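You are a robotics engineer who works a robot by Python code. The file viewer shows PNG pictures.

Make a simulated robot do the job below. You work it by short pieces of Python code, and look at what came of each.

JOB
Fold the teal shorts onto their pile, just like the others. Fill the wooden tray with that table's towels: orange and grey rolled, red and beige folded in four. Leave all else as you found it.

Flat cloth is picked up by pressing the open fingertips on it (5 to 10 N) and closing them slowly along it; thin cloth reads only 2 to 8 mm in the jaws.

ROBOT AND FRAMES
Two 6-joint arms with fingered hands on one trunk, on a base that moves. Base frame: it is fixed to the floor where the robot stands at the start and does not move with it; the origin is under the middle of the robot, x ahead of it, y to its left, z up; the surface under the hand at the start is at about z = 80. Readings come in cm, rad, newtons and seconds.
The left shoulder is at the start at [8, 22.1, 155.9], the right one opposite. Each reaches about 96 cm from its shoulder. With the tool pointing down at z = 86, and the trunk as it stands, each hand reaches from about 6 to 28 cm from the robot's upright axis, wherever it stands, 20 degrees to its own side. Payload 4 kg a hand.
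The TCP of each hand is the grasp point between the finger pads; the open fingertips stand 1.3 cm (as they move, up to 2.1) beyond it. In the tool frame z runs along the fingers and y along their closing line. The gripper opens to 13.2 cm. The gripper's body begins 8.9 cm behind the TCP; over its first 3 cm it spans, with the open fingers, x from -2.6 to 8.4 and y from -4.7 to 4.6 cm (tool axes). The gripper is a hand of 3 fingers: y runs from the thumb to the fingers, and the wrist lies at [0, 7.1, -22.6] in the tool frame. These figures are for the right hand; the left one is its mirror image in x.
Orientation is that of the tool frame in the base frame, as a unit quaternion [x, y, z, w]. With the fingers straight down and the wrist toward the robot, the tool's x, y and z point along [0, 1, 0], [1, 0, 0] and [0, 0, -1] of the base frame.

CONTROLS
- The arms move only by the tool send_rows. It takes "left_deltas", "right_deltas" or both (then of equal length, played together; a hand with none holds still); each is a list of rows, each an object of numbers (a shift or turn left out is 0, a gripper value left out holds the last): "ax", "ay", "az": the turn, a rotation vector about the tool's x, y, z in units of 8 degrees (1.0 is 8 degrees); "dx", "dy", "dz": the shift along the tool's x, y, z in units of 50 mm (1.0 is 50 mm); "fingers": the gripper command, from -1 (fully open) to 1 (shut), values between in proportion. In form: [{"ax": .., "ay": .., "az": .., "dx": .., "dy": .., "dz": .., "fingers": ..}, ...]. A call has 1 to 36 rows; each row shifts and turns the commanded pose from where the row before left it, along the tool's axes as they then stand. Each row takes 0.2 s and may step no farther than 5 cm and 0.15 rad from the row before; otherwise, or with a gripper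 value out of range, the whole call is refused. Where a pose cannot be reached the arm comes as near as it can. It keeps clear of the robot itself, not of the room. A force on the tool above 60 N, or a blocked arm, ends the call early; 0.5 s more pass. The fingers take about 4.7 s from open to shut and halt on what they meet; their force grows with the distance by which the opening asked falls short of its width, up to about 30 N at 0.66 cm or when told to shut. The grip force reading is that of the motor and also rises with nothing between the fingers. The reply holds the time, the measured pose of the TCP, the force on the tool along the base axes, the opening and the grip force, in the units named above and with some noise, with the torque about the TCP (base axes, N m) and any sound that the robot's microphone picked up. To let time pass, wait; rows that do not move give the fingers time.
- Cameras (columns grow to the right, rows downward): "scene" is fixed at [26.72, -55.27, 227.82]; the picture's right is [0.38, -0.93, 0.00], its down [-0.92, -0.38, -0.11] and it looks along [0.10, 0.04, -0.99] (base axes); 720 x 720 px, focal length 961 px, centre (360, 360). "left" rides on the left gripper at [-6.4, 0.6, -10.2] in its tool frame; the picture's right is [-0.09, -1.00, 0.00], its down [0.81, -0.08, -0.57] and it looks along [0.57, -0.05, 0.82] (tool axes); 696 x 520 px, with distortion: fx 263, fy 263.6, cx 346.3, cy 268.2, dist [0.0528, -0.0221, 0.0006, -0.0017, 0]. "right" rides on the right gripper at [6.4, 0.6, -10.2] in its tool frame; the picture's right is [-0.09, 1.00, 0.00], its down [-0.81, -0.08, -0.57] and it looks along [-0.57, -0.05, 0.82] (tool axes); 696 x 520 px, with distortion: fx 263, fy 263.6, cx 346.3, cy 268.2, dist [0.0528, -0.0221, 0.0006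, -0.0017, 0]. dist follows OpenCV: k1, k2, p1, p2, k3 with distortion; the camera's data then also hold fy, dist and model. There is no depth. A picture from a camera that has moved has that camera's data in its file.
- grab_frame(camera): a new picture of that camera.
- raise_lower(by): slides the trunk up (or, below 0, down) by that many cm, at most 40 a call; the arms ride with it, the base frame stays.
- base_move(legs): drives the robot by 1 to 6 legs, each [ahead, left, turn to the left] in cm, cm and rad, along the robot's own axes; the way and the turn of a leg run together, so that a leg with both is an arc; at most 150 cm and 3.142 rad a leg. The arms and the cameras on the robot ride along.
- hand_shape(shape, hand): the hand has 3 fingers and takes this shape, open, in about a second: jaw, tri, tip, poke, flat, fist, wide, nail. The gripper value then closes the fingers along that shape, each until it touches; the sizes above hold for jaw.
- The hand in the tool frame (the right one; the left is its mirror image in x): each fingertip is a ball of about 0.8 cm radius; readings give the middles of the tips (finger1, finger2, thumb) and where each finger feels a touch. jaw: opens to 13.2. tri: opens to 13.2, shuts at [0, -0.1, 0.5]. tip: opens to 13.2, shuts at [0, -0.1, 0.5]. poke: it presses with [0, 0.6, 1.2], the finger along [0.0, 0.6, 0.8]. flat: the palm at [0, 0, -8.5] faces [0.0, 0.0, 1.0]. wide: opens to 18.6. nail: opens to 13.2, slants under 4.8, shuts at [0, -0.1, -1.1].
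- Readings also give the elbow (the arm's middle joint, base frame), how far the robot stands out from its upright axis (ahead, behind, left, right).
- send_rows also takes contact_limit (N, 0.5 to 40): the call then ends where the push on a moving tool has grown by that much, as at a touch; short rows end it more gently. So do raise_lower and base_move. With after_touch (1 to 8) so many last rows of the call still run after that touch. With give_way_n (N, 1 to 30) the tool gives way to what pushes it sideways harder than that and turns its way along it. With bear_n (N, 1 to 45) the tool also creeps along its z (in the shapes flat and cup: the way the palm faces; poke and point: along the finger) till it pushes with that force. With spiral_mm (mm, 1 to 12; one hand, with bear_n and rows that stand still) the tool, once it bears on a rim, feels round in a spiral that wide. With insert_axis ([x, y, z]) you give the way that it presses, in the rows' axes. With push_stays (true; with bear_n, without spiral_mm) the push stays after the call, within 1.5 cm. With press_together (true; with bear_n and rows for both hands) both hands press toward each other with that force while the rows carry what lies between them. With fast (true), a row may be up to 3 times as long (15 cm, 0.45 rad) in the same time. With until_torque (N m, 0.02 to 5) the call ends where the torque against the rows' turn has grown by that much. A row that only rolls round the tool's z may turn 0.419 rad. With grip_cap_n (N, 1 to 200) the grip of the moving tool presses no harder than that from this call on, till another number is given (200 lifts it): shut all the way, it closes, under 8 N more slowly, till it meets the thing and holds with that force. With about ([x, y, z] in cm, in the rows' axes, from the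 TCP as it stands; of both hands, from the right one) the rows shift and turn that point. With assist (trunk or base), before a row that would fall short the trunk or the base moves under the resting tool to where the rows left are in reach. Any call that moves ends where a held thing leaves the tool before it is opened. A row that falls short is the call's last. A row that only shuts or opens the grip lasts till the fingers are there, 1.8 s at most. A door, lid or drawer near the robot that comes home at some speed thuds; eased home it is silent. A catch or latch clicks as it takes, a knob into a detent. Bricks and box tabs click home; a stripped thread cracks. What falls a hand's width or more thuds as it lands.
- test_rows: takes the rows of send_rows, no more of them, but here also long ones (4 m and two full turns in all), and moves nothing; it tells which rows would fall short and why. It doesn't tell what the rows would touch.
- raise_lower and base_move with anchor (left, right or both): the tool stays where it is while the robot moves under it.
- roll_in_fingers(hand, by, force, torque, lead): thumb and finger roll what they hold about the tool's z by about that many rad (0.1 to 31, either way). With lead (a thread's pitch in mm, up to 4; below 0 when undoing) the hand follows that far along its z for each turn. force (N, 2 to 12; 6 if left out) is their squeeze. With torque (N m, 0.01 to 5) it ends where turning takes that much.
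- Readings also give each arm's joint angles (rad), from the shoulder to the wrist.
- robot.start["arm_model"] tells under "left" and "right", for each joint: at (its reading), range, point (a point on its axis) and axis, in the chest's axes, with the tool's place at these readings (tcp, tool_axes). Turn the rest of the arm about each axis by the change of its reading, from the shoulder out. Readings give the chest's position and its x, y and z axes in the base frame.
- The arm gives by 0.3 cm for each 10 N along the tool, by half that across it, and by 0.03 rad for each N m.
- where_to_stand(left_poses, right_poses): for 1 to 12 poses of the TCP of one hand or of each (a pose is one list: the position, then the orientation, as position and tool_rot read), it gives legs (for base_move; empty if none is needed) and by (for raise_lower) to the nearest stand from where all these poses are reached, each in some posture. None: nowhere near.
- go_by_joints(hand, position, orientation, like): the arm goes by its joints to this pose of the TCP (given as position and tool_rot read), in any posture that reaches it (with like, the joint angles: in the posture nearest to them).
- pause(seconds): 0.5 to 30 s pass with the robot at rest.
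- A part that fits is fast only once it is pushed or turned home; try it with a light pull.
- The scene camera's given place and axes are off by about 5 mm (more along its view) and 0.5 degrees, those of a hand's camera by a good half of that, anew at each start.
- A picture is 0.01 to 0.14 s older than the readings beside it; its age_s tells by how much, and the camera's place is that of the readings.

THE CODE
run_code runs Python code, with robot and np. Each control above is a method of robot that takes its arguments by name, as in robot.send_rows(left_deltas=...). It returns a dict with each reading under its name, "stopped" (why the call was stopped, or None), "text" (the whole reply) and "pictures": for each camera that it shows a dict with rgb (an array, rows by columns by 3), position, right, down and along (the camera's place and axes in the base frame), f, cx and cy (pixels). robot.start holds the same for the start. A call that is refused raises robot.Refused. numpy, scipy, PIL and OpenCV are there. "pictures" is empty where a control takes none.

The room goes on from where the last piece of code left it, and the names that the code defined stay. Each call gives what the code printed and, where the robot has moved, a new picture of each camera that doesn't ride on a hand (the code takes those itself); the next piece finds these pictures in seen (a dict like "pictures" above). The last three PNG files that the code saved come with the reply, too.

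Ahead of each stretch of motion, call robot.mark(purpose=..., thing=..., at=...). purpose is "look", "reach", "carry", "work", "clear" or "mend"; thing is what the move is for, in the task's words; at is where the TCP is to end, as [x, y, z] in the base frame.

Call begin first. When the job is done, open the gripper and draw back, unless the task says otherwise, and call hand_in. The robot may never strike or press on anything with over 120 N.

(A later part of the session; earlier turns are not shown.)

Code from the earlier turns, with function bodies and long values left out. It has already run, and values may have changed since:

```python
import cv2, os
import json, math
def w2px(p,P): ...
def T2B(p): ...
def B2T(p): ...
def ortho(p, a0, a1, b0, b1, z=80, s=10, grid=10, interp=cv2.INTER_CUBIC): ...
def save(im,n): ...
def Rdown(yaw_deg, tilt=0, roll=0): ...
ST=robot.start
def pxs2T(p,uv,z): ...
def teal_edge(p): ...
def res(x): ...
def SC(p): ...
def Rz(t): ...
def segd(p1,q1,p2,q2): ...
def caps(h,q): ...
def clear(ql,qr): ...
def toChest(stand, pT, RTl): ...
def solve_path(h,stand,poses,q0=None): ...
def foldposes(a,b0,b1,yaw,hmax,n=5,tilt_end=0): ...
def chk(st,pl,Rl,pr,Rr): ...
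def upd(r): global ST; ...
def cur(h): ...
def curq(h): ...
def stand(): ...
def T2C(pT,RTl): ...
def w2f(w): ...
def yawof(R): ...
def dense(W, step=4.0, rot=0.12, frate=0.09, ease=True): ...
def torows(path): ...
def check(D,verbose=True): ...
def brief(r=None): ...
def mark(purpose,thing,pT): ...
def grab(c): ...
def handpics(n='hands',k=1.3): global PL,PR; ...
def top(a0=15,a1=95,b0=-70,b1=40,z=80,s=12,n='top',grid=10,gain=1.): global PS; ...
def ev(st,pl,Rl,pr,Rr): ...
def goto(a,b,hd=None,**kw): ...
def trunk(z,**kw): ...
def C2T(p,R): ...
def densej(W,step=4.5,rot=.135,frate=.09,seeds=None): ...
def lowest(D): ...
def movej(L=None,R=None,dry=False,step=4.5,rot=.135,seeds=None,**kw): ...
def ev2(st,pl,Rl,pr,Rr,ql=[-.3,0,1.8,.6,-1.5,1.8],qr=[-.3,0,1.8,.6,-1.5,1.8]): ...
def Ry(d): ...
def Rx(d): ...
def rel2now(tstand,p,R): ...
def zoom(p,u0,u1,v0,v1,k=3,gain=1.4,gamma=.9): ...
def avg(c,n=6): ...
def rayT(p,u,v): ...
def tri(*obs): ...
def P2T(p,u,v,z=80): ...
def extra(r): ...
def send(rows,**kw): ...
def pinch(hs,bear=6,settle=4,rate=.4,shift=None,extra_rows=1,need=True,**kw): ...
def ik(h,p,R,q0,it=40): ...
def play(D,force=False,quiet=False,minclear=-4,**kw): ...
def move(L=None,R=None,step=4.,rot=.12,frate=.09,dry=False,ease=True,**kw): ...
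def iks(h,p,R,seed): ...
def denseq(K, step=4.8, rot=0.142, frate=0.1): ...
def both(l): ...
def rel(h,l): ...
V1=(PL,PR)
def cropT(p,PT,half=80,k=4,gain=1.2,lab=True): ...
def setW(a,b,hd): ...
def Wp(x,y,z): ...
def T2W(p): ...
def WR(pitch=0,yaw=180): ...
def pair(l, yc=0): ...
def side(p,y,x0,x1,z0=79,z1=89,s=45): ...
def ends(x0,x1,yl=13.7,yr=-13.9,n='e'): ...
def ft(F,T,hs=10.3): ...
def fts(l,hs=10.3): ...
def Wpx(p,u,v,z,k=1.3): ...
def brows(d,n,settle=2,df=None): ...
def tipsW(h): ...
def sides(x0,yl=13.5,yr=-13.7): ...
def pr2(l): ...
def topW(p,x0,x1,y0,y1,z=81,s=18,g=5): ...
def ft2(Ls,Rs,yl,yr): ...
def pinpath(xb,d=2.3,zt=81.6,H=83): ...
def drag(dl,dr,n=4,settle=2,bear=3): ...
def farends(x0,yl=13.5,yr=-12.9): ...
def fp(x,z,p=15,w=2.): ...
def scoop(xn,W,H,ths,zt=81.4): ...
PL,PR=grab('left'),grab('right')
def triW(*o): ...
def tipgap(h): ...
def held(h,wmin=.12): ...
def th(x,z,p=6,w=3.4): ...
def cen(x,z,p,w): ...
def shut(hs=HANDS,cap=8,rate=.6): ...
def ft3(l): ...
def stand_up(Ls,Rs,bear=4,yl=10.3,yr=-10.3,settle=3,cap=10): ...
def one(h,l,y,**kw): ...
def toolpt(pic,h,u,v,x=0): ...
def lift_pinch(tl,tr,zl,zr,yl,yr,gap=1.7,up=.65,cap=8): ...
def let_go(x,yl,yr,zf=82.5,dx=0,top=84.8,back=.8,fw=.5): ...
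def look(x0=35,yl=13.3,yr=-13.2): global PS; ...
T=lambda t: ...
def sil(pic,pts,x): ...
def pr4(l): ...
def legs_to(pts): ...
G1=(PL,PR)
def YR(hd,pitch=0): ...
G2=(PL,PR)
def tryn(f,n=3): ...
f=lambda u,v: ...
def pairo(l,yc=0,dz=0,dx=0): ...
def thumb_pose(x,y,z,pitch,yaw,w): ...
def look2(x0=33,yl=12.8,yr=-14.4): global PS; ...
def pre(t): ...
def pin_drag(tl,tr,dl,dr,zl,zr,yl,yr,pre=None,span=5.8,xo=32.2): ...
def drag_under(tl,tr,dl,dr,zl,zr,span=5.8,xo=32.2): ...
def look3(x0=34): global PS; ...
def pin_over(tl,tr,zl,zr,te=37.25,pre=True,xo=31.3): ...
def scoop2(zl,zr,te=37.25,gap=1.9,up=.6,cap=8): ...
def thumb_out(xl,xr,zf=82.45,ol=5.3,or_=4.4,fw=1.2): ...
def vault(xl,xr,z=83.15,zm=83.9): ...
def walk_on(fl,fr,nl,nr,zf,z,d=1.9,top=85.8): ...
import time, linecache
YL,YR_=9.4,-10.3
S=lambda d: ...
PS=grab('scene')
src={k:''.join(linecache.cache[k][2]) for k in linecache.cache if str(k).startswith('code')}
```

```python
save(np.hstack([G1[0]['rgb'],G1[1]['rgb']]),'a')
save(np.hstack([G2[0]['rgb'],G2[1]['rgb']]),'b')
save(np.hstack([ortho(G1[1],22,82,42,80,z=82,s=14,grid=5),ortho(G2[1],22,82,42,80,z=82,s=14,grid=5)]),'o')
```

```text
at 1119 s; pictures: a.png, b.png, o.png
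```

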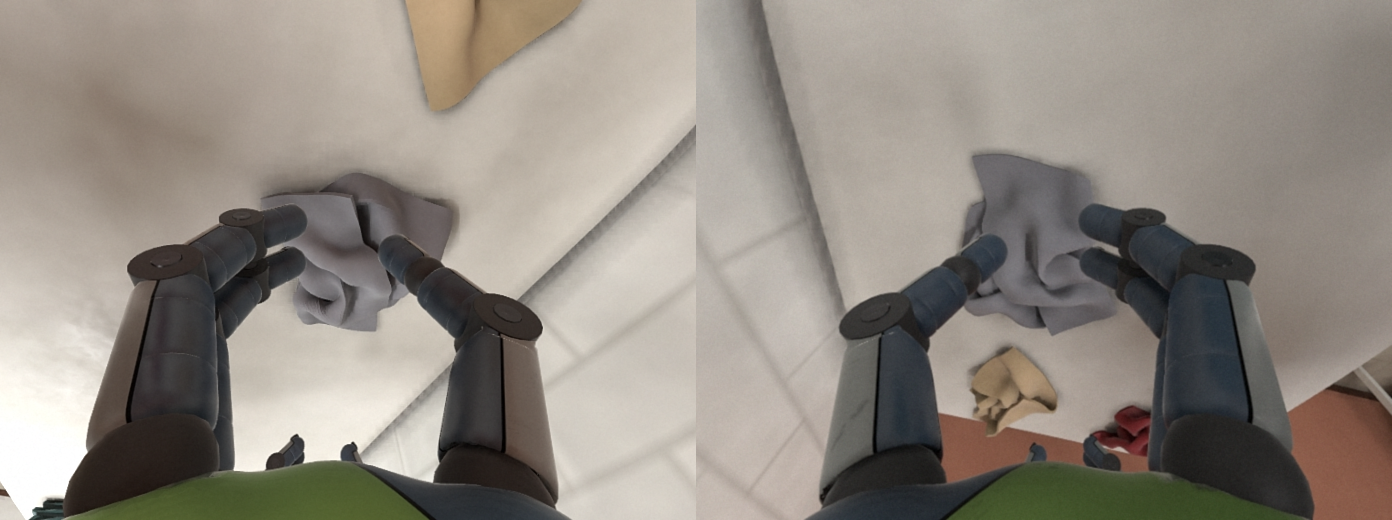

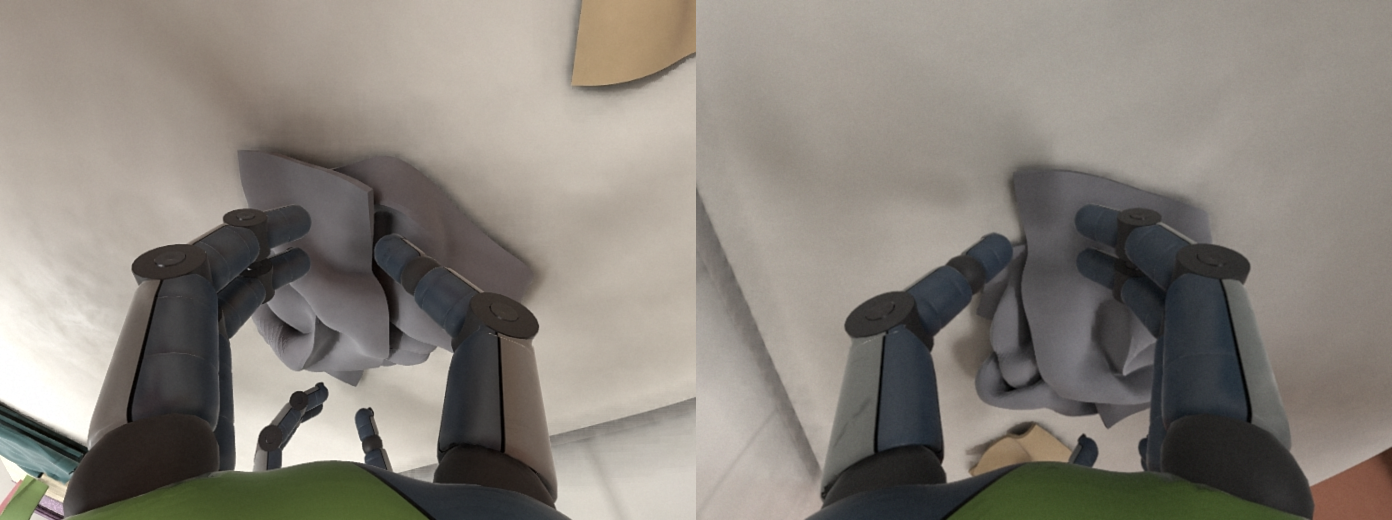

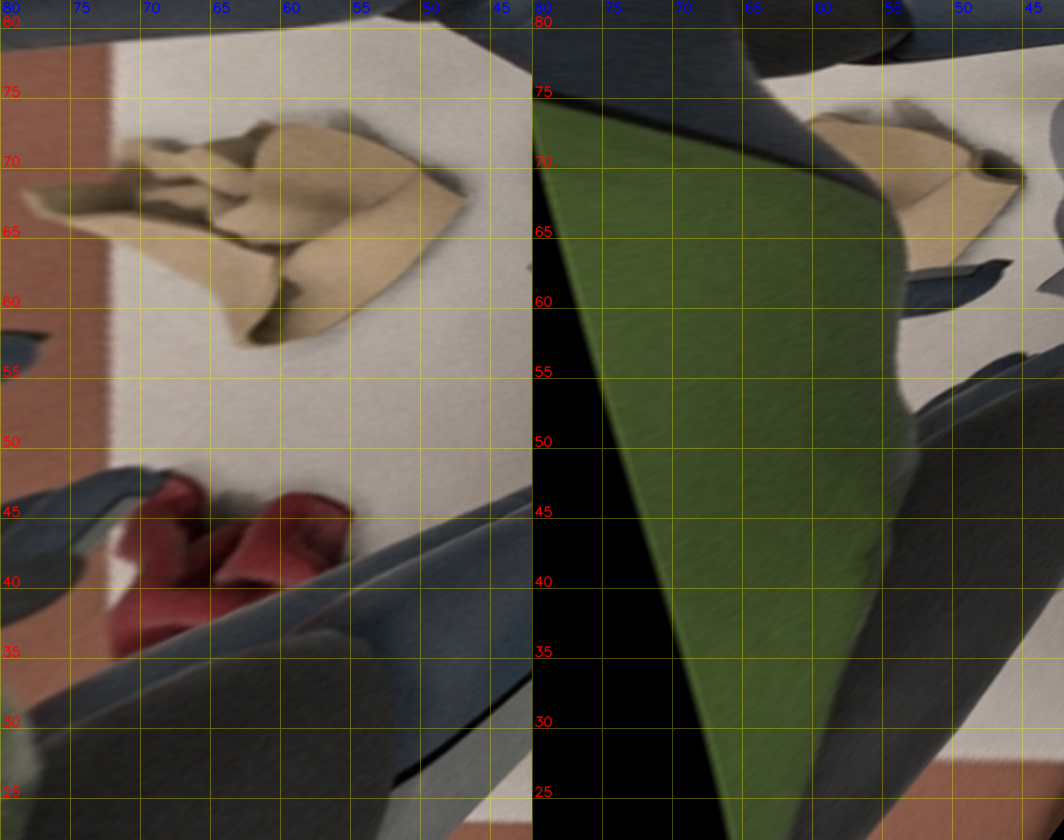

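```python
mark('reach','red towel',[45,51,100])
trunk(140)
move(**pair([(53.5,100,0,11,3.4)],yc=0),quiet=True)
legs_to([(1,-42,0),(-6,31,33)])
handpics('h'); R1=(PL,PR)
save(np.hstack([ortho(PL,22,56,44,78,z=82,s=22,grid=5),ortho(PR,22,56,44,78,z=82,s=22,grid=5)]),'o')
```

```text
L [ 75.  -54.  100.5] yaw 180 z [-0.  0. -1.] w 3.51 g 0.0 F [ 0.7 -0.1 -0.6] tipz [ 99.9 100.  100.1]
R [ 75.2 -73.7 100.4] yaw 180 z [ 0.  0. -1.] w 3.47 g 0.1 F [-0.2 -0.1  0.6] tipz [ 99.9  99.8 100. ]
t 1120.3 stand [ 12.5 -63.4  -0.3 140. ] stopped: None
L [ 32.7  69.5 100.1] yaw -147 z [-0. -0. -1.] w 3.51 g 0.0 F [ 0.8  0.  -0.2] tipz [99.5 99.6 99.8]
R [ 44.8  51.1 100.1] yaw -147 z [ 0.   -0.01 -1.  ] w 3.47 g 0.0 F [-0.4  0.2  0.8] tipz [99.6 99.5 99.7]
t 1127.3 stand [ -6.1  31.3  33.1 140. ] stopped: None
at 1127 s; pictures: scene, h.png, o.png
```

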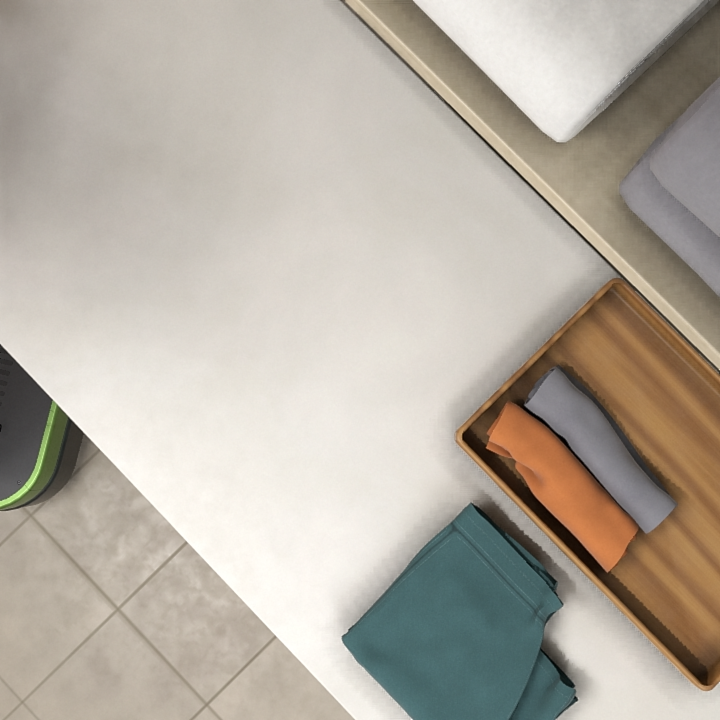

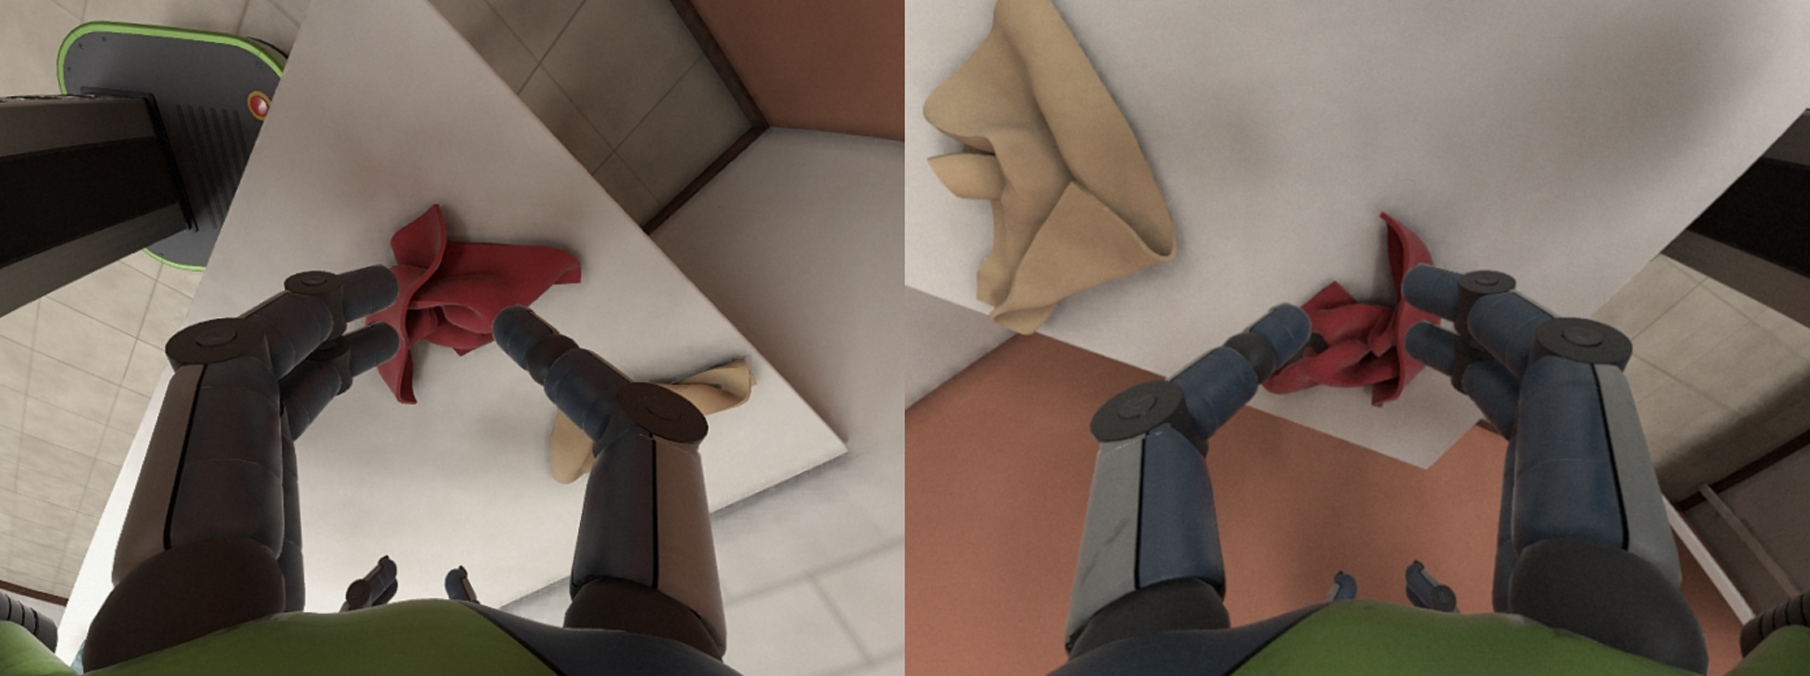

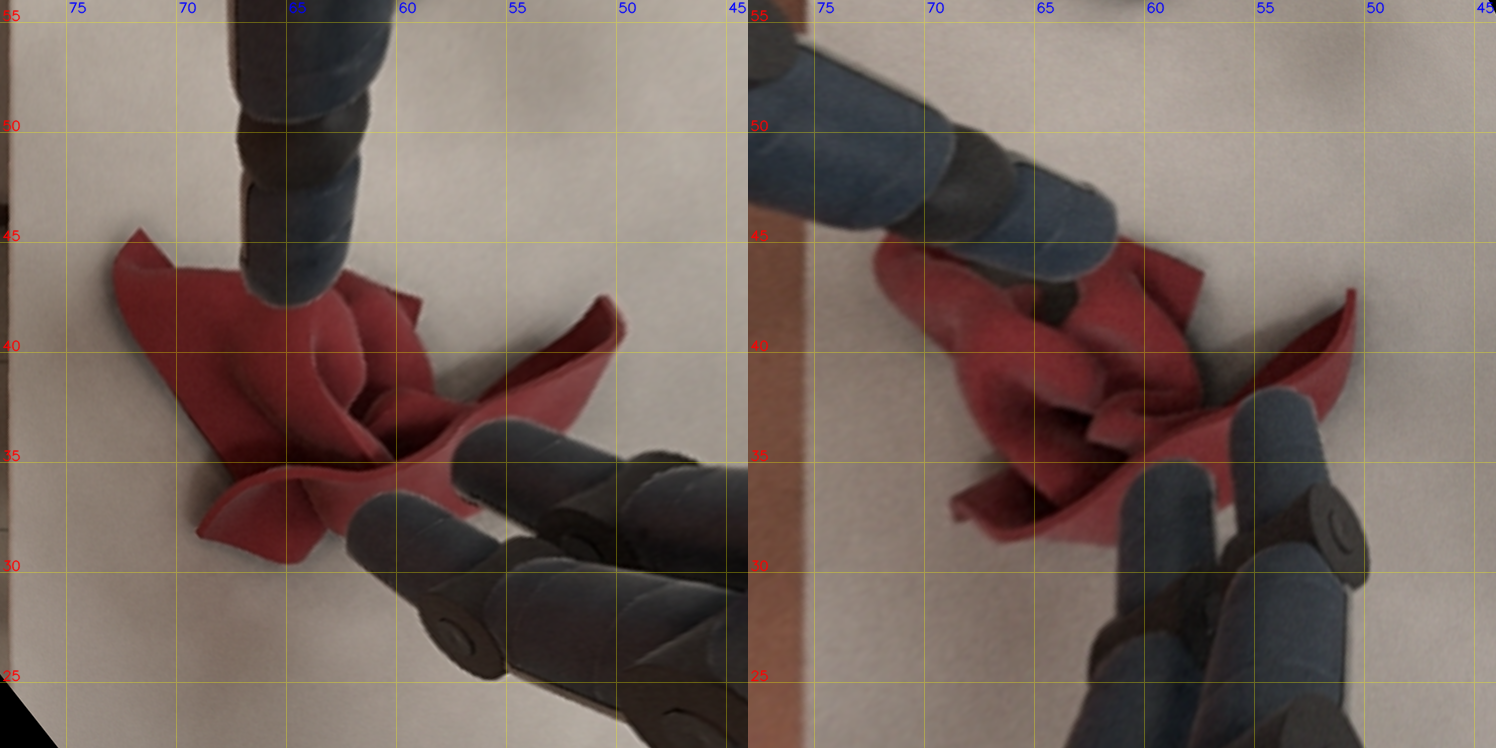

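```python
save(np.hstack([zoom(PL,265,460,140,325,4.5,1.8),zoom(PR,260,455,140,325,4.5,1.8)]),'z')
save(np.hstack([ortho(PR,50,82,44,78,z=82,s=22,grid=5)]),'o')
```

```text
at 1127 s; pictures: z.png, o.png
```

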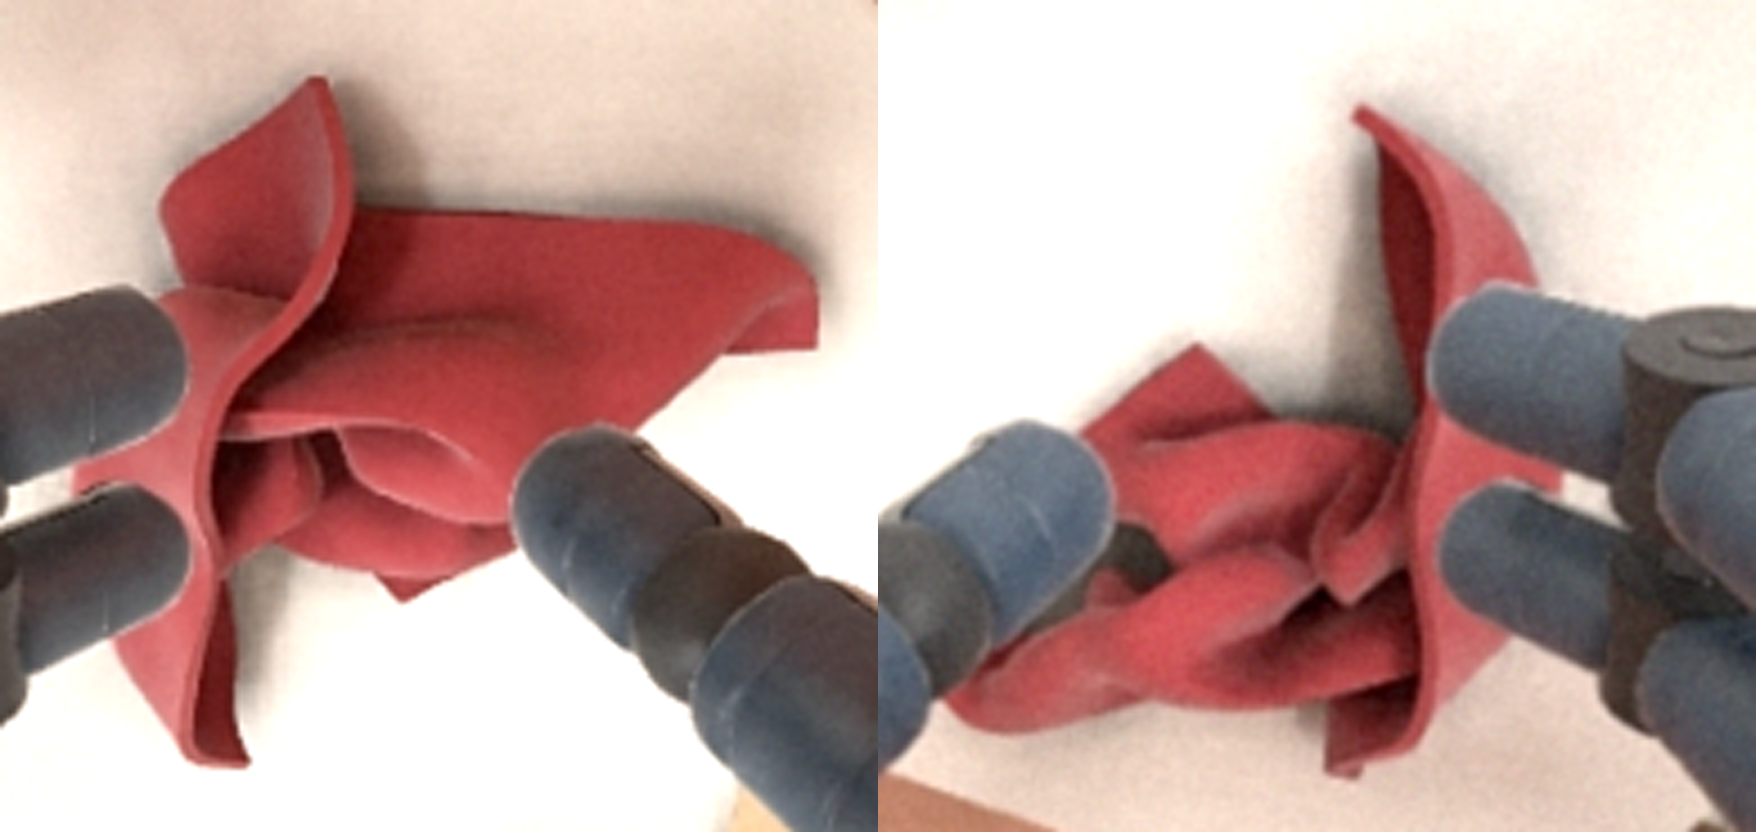

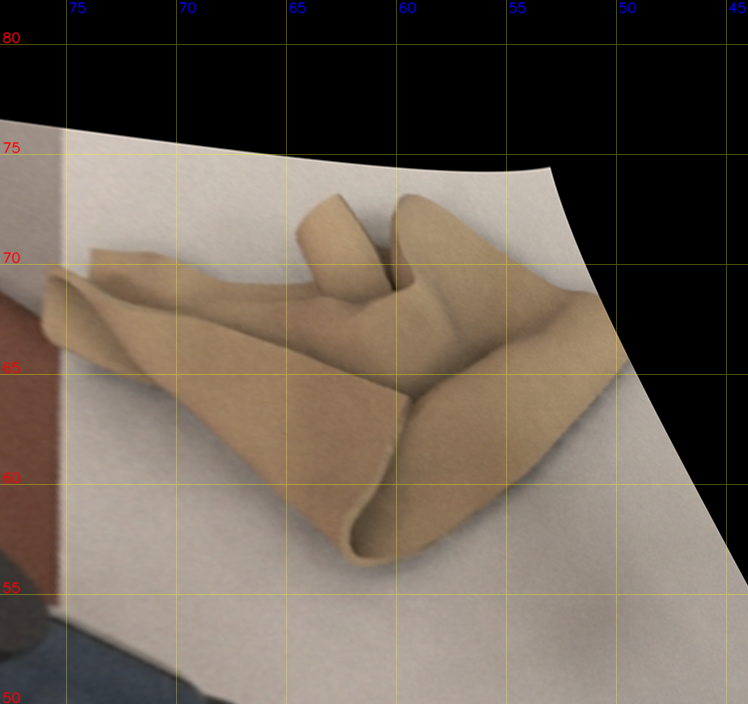

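```python
fl=lambda u,v:(R1[0],265+u/4.5,140+v/4.5); fr=lambda u,v:(R1[1],260+(u-878)/4.5,140+v/4.5)
print('C1',tri(fl(246,765),fr(1357,112)))
print('C2',tri(fl(315,78),fr(1352,770)),tri(fl(315,78),fr(1330,768)))
print('C4',tri(fl(403,601),fr(1197,343)))
EL=[(315,78),(335,130),(345,180),(338,235),(315,290),(280,335),(240,370),(215,420),(203,480),(207,540),(210,590),(200,660),(190,720),(192,752),(215,765),(246,765)]
ER=[(1357,112),(1395,140),(1425,175),(1440,220),(1441,280),(1432,350),(1422,420),(1416,490),(1420,560),(1428,630),(1428,690),(1415,740),(1385,755),(1355,768)][::-1]
ims=[]
for z in (82,84,86):
    a=np.array([P2T(*fl(*p),z) for p in EL]); b=np.array([P2T(*fr(*p),z) for p in ER])
    im=np.full((480,600,3),255,np.uint8)
    for c,col in ((a,(255,0,0)),(b,(0,0,255))):
        pts=np.stack([(74-c[:,1])*22,(48-c[:,0])*22],1).astype(np.int32); cv2.polylines(im,[pts],False,col,1,cv2.LINE_AA)
        for p in pts: cv2.circle(im,tuple(map(int,p)),2,col,-1)
    for b_ in range(50,75,5): cv2.putText(im,str(b_),((74-b_)*22-8,12),0,.4,(0,0,0))
    for a_ in range(30,48,5): cv2.putText(im,str(a_),(2,(48-a_)*22+4),0,.4,(0,0,0))
    cv2.putText(im,'z %d len %.1f %.1f'%(z,np.linalg.norm(np.diff(a,axis=0),axis=1).sum(),np.linalg.norm(np.diff(b,axis=0),axis=1).sum()),(200,460),0,.6,(0,0,0))
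    ims.append(im)
save(np.hstack(ims),'c')
u,v=w2px(V1[1],np.array([T2B([38,60,82])])); print(u,v); u=int(u[0]);v=int(v[0])
save(zoom(V1[1],u-70,u+70,v-55,v+55,7,1.8),'z'); print(B2T(V1[1]['position']))
```

```text
C1 (array([42.7, 50.5, 81.9]), [0.08, 0.08])
C2 (array([31.9, 68.9, 81.2]), [0.16, 0.16]) (array([32.3, 69.1, 81.1]), [0.53, 0.53])
C4 (array([43.3, 58. , 80.3]), [0.02, 0.02])
[394.48473754] [401.26989163]
[ 34.94423584   2.48838933 112.65      ]
at 1127 s; pictures: c.png, z.png
```

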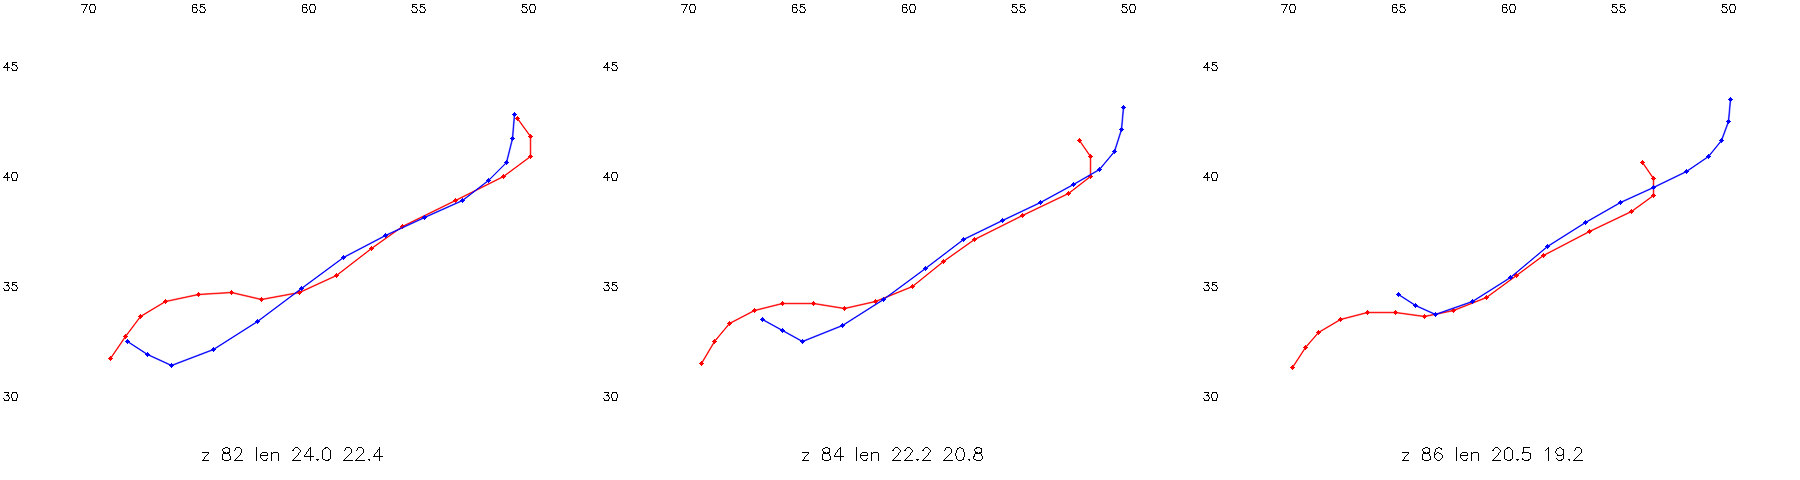

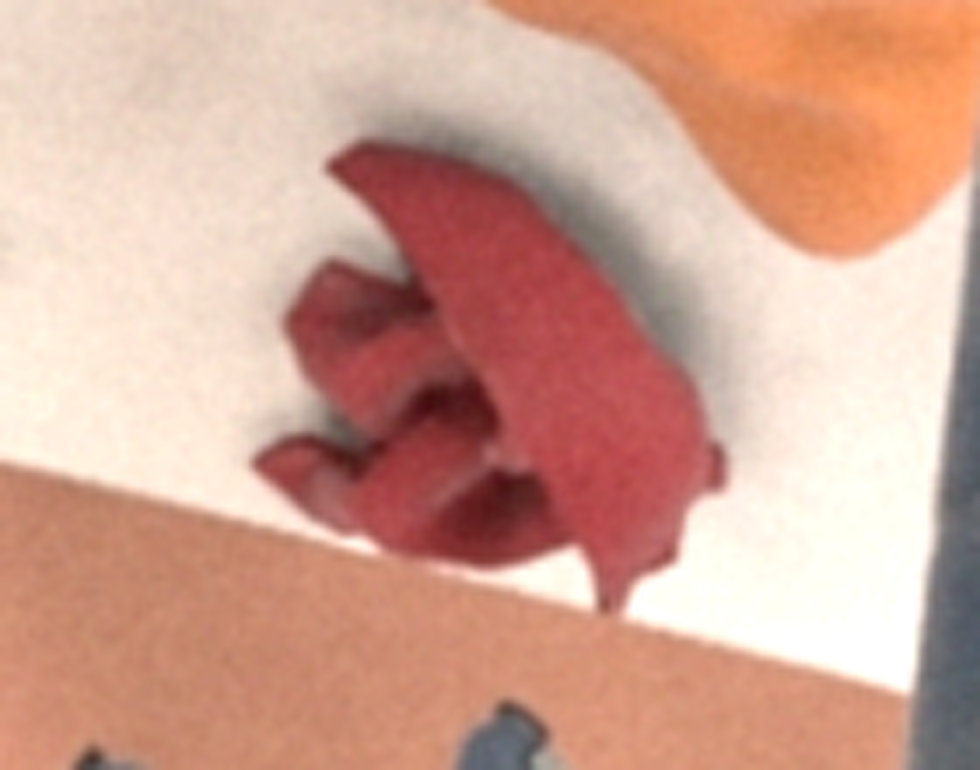

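```python
def Rx(d):
    t=math.radians(d); return np.array([[1,0,0],[0,math.cos(t),-math.sin(t)],[0,math.sin(t),math.cos(t)]])
def YRR(hd,pitch=0,roll=0): return Rz(math.radians(hd))@Rx(roll)@Ry(-pitch)@Rdown(180)
gl=np.array([33.1,66.3,83.8]); gr=np.array([39.2,52.2,83.3])
s=stand()
for hl,hr in ((28,36),(20,36),(12,36)):
  for ro in (15,25):
    print(hl,hr,ro,ev2(s,gl,YRR(hl,-20,-ro),gr,YRR(hr,-20,ro),curq('left'),curq('right')))
print(YRR(28,-20,-25)[:,2],YRR(36,-20,25)[:,2])
```

```text
28 36 15 (False, True)
28 36 25 (False, False)
20 36 15 (False, True)
20 36 25 (False, False)
12 36 15 (False, True)
12 36 25 (False, False)
[-0.11554403 -0.51121482 -0.85165074] [-0.51012801  0.12025154 -0.85165074]
at 1127 s; pictures: none, as the robot has not moved
```

```python
print([ (j['range']) for j in robot.start['arm_model']['left']['joints']] if 'joints' in robot.start['arm_model']['left'] else robot.start['arm_model']['left'].keys())
print(curq('left'),curq('right'))
for h,g,sg in (('left',gl,-1),('right',gr,1)):
  for pt in (-20,-5):
    for ro in (0,10,20,30):
        o=[]
        for hd in (10,18,26,34,42,50,58):
            a=solve_path(h,s,[(g,YRR(hd,pt,sg*ro))],q0=curq(h)); o.append('%d:%s'%(hd,'%.2f'%a[1] if a else '-'))
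        print(h,pt,ro,' '.join(o))
```

```text
dict_keys(['at', 'range', 'point', 'axis', 'slides', 'tcp', 'tool_axes'])
[-0.286  0.188  2.075 -0.183 -1.587 -2.923] [-0.283  0.188  2.072 -0.178 -1.581 -2.934]
left -20 0 10:- 18:- 26:0.04 34:0.18 42:0.31 50:0.44 58:0.50
left -20 10 10:- 18:- 26:- 34:0.12 42:0.26 50:0.41 58:0.55
left -20 20 10:- 18:- 26:- 34:0.06 42:0.20 50:0.35 58:0.50
left -20 30 10:- 18:- 26:- 34:- 42:0.12 50:0.27 58:0.43
left -5 0 10:- 18:- 26:0.08 34:0.24 42:0.39 50:0.54 58:0.64
left -5 10 10:- 18:- 26:0.02 34:0.19 42:0.36 50:0.53 58:0.69
left -5 20 10:- 18:- 26:- 34:0.12 42:0.30 50:0.49 58:0.67
left -5 30 10:- 18:- 26:- 34:0.03 42:0.21 50:0.41 58:0.62
right -20 0 10:0.50 18:0.45 26:0.32 34:0.18 42:0.05 50:- 58:-
right -20 10 10:0.55 18:0.41 26:0.27 34:0.13 42:- 50:- 58:-
right -20 20 10:0.50 18:0.35 26:0.20 34:0.06 42:- 50:- 58:-
right -20 30 10:0.42 18:0.26 26:0.11 34:- 42:- 50:- 58:-
right -5 0 10:0.64 18:0.56 26:0.41 34:0.25 42:0.09 50:- 58:-
right -5 10 10:0.70 18:0.54 26:0.37 34:0.19 42:0.02 50:- 58:-
right -5 20 10:0.68 18:0.49 26:0.30 34:0.12 42:- 50:- 58:-
right -5 30 10:0.62 18:0.40 26:0.20 34:0.02 42:- 50:- 58:-
at 1127 s; pictures: none, as the robot has not moved
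```

```python
gl=np.array([33.0,65.8,83.7]); gr=np.array([39.2,52.2,83.3])
RL=YRR(34,-18,-20); RR=YRR(32,-18,20)
print(ev2(s,gl,RL,gr,RR,curq('left'),curq('right')))
mark('reach','red towel',gr)
move(L=[(gl-5.5*RL[:,2],RL,4.6)],R=[(gr-5.5*RR[:,2],RR,4.0)],step=3)
handpics('h'); R2=(PL,PR)
save(np.hstack([zoom(PL,255,475,130,350,4,1.8),zoom(PR,230,450,130,350,4,1.8)]),'z')
```

```text
(8.9, 0.08, 0.1, [-0.14, 0.16, 1.58, 0.26, -1.31, -2.93], [-0.17, 0.1, 1.64, 0.26, -1.3, -2.9])
7 rows {'left': 'err 0.00@0 marg 0.08 jump 0.09 zlink 104 q [-0.1, 0.21, 1.66, 0.27, -1.44, -2.92]', 'right': 'err 0.00@0 marg 0.07 jump 0.09 zlink 104 q [-0.11, 0.16, 1.72, 0.28, -1.44, -2.92]'} clear 8.9@0
L [33.5 68.1 88.6] yaw -152 z [-0.08 -0.44 -0.89] w 4.6 g 0.0 F [1.4 0.1 0.7] tipz [88.7 89.6 87.3]
R [41.6 51.4 88.2] yaw -142 z [-0.44  0.11 -0.89] w 3.98 g 0.0 F [ 1.  -2.2  0.9] tipz [88.1 88.9 87. ]
t 1130.0 stand [ -6.1  31.3  33.1 140. ] stopped: None
at 1130 s; pictures: scene, h.png, z.png
```

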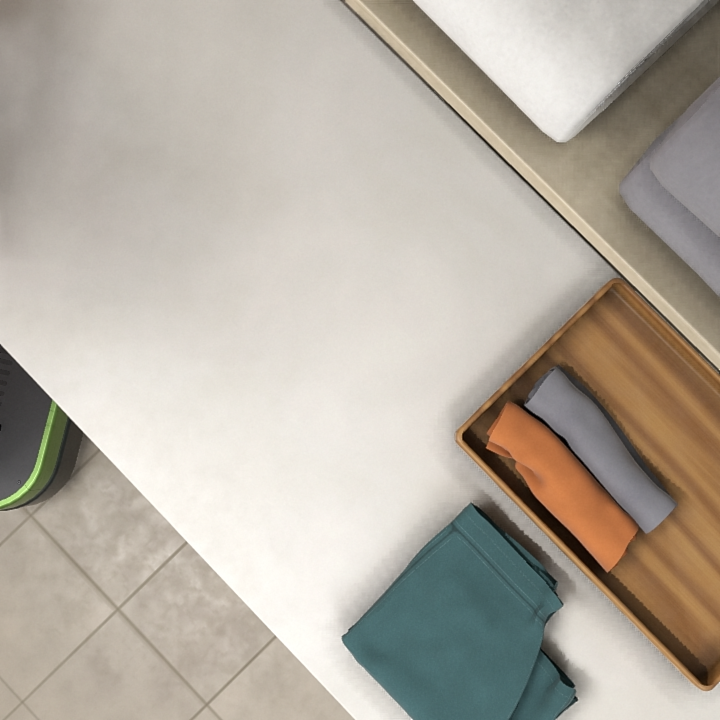

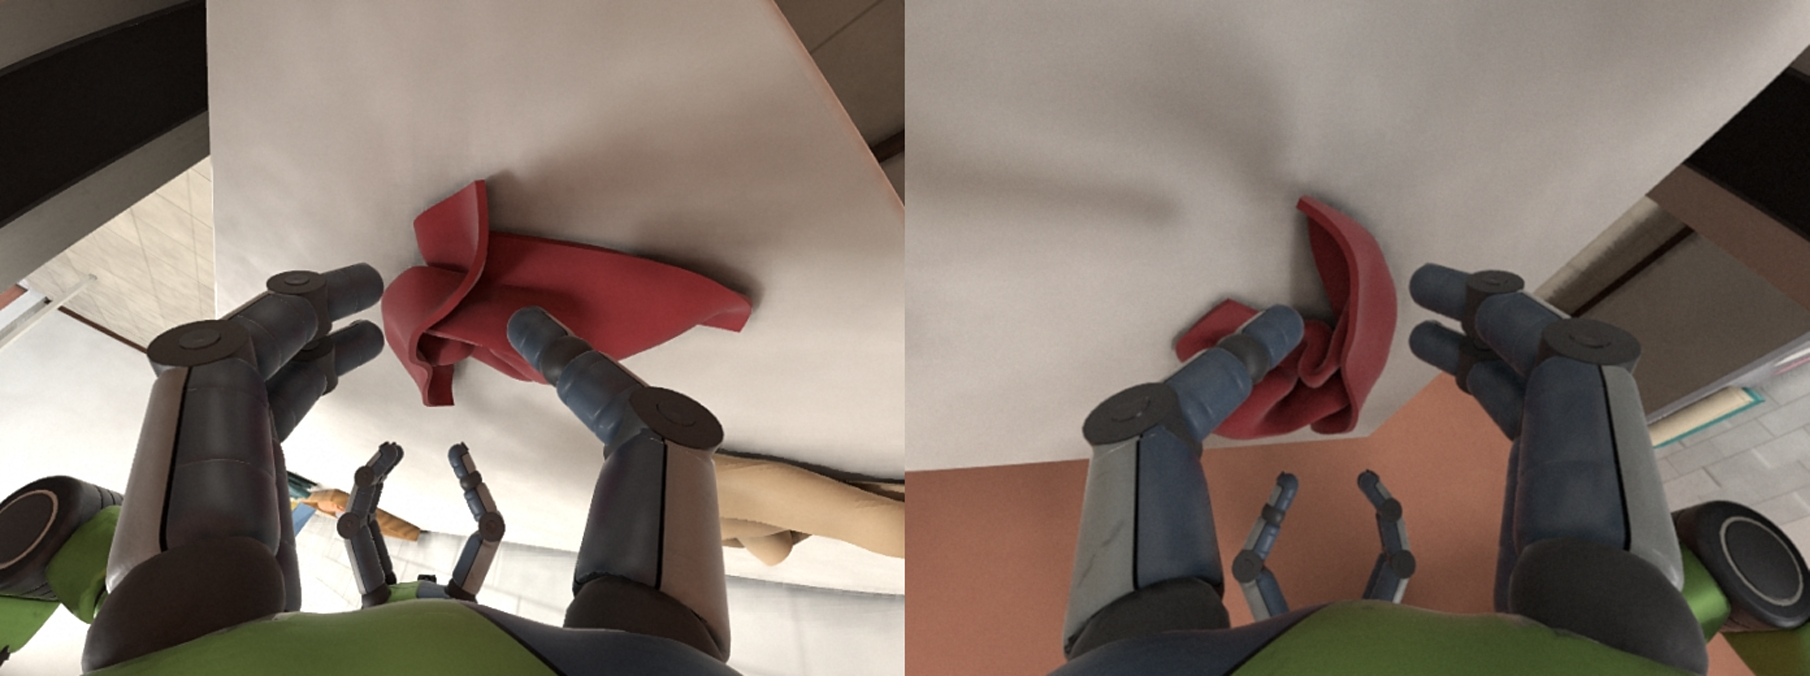

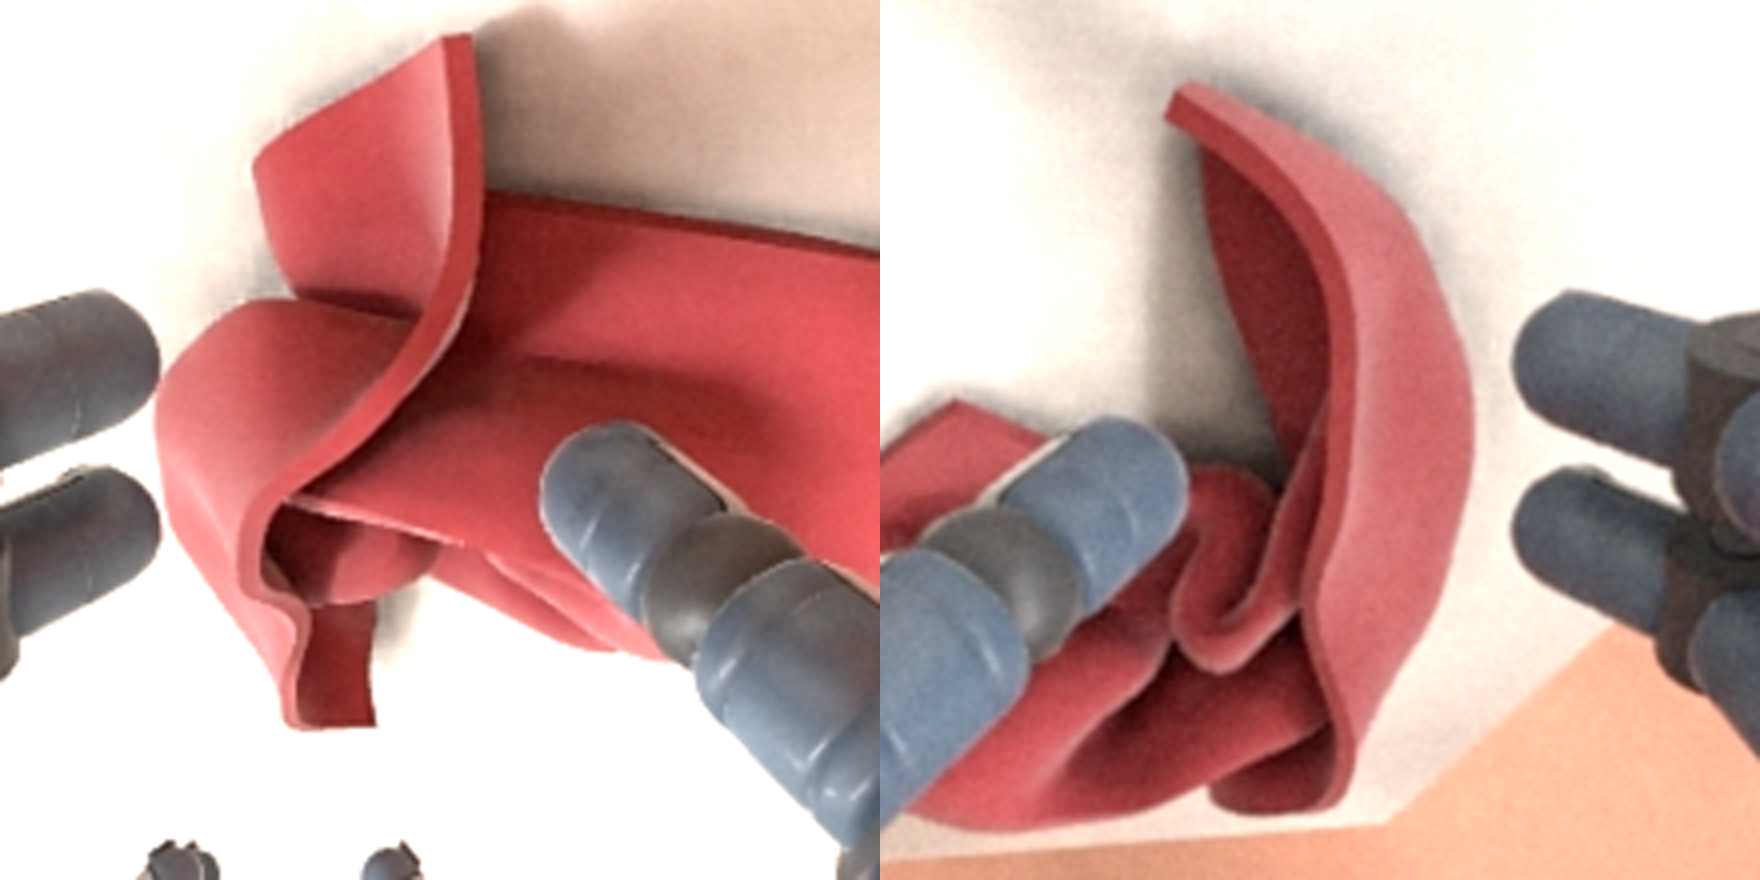

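```python
from scipy.optimize import least_squares
from scipy.interpolate import CubicSpline
def segdist(P,C):
    A=C[:-1];B=C[1:];D=B-A; t=np.clip(((P[:,None]-A)*D).sum(2)/np.maximum((D*D).sum(1),1e-9),0,1)
    return np.linalg.norm(P[:,None]-(A+t[...,None]*D),axis=2).min(1)
_A=np.stack([T2B(v)-T2B([0,0,0]) for v in np.eye(3)],1); _o=T2B([0,0,0])
def projT(p,X): 
    u,v=w2px(p,np.asarray(X,float).reshape(-1,3)@_A.T+_o); return np.stack([u,v],1)
def fitcurve(views,init,ends=(),wsm=1.0):
    n=len(init); tt=np.linspace(0,1,n); td=np.linspace(0,1,80)
    def res(x):
        X=x.reshape(n,3); C=CubicSpline(tt,X)(td); r=[]
        for p,pts in views: r.append(segdist(np.array(pts,float),projT(p,C)))
        for i,p,uv in ends: r.append((projT(p,X[i])[0]-uv))
        d=np.linalg.norm(np.diff(X,axis=0),axis=1); r.append(2*(d-d.mean())); r.append(wsm*np.diff(X,2,axis=0).ravel())
        return np.concatenate(r)
    o=least_squares(res,np.array(init,float).ravel()); X=o.x.reshape(n,3); C=CubicSpline(tt,X)(np.linspace(0,1,300))
    S=np.r_[0,np.cumsum(np.linalg.norm(np.diff(C,axis=0),axis=1))]
    print('cost',o.cost,'len',S[-1]); return lambda s:np.array([np.interp(s if s>=0 else S[-1]+s,S,C[:,i]) for i in range(3)]),S[-1]
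g2l=lambda u,v:(255+u/4,130+v/4); g2r=lambda u,v:(230+(u-880)/4,130+v/4)
E2L=[g2l(*p) for p in [(457,37),(465,120),(468,200),(458,280),(425,345),(375,415),(320,460),(272,495),(250,550),(262,592),(298,615),(298,660),(292,715),(330,726),(373,724)]]
E2R=[g2r(*p) for p in [(1175,105),(1240,145),(1300,195),(1335,260),(1343,350),(1338,450),(1325,540),(1308,600),(1322,660),(1345,720),(1342,780),(1322,806),(1260,810)]]
views=[(R1[0],[fl(*p)[1:] for p in EL]),(R1[1],[fr(*p)[1:] for p in ER]),(R2[0],E2L),(R2[1],E2R)]
init=[(31.9,68.9,81.2),(33,68.4,83),(33.8,67.3,84.6),(34,65.5,85.6),(33.8,63.3,86),(34.5,61,86),(36,59,86),(37.3,57,85.7),(38.3,55.2,85.5),(39.3,53.3,85),(40.2,51.5,84),(41.4,50.6,83.2),(42.7,50.5,81.9)]
cv,Ln=fitcurve(views,init,[(0,R1[0],fl(315,78)[1:]),(0,R2[0],E2L[0]),(-1,R1[1],fr(1357,112)[1:]),(-1,R2[1],E2R[0]),(-1,R1[0],fl(246,765)[1:]),(-1,R2[0],E2L[-1])],.5)
for s_ in (0,1.5,3,4.5,6,8): print('L',s_,cv(s_).round(1),(RL.T@(cv(s_)-gl)).round(1))
for s_ in (1e-3,1.5,3,4.5,6,8): print('R',s_,cv(-s_).round(1),(RR.T@(cv(-s_)-gr)).round(1))
P_=tri(fl(165,195),(R2[0],*g2l(255,160)));print('lower L',P_,(RL.T@(P_[0]-gl)).round(1))
```

```text
cost 22.38162442332058 len 25.85039456910425
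L 0 [31.7 68.9 81.7] [-3.8 -0.9  0.5]
L 1.5 [32.6 68.6 82.9] [-2.7 -1.1 -0.4]
L 3 [33.5 67.7 83.7] [-1.3 -1.2 -0.9]
L 4.5 [33.9 66.5 84.4] [ 0.2 -0.9 -1. ]
L 6 [34.  65.2 85.1] [ 1.5 -0.1 -1.1]
L 8 [33.6 63.4 85.9] [ 2.9  1.2 -0.9]
R 0.001 [42.6 50.6 82. ] [ 3.5 -2.  -0.5]
R 1.5 [41.3 50.6 82.7] [ 2.6 -0.8 -0.6]
R 3 [40.4 51.  83.8] [ 1.4 -0.1 -1.1]
R 4.5 [39.8 52.1 84.5] [-0.1 -0.1 -1.3]
R 6 [39.  53.4 84.6] [-1.5 -0.2 -0.9]
R 8 [38.2 55.2 84.5] [-3.4 -0.7 -0.3]
lower L (array([30.5, 64.3, 81. ]), [0.05, 0.05]) [-1.1  2.   3.3]
at 1130 s; pictures: none, as the robot has not moved
```

```python
gl2=gl+RL@np.array([-.6,-.5,.55]); gr2=gr+RR@np.array([.7,0,.45])
RL2=YRR(34,-11,-20); RR2=YRR(32,-14,20)
print(gl2,gr2)
move(L=[(gl2-1.8*RL[:,2],RL,4.0),(gl2,RL2,3.0)],R=[(gr2-1.8*RR[:,2],RR,3.8),(gr2,RR2,3.2)],step=1.5,quiet=True)
print(ST['left_wrist_force'],ST['right_wrist_force'])
handpics('h0')
tryn(lambda: shut(cap=12))
handpics('h')
save(np.hstack([zoom(PL,255,475,130,350,4,1.8),zoom(PR,230,450,130,350,4,1.8)]),'z')
```

```text
[33.067639   66.2461674  82.85806198] [39.3530777  51.69261157 82.65842054]
[1.4, -0.4, 0.3] [0.0, -2.3, 0.3]
L [33.1 66.3 82.9] yaw -150 z [ 0.03 -0.38 -0.92] w 0.47 g 11.9 F [1.5 0.  0.3] tipz [82.2 83.1 82.6]
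R [39.4 51.7 82.7] yaw -143 z [-0.38  0.15 -0.91] w 1.09 g 12.3 F [ 0.8 -1.7  0.3] tipz [82.2 83.  82.4]
t 1135.3 stand [ -6.1  31.3  33.1 140. ] stopped: None
[1.56, 1.77]
at 1135 s; pictures: scene, h0.png, h.png, z.png
```

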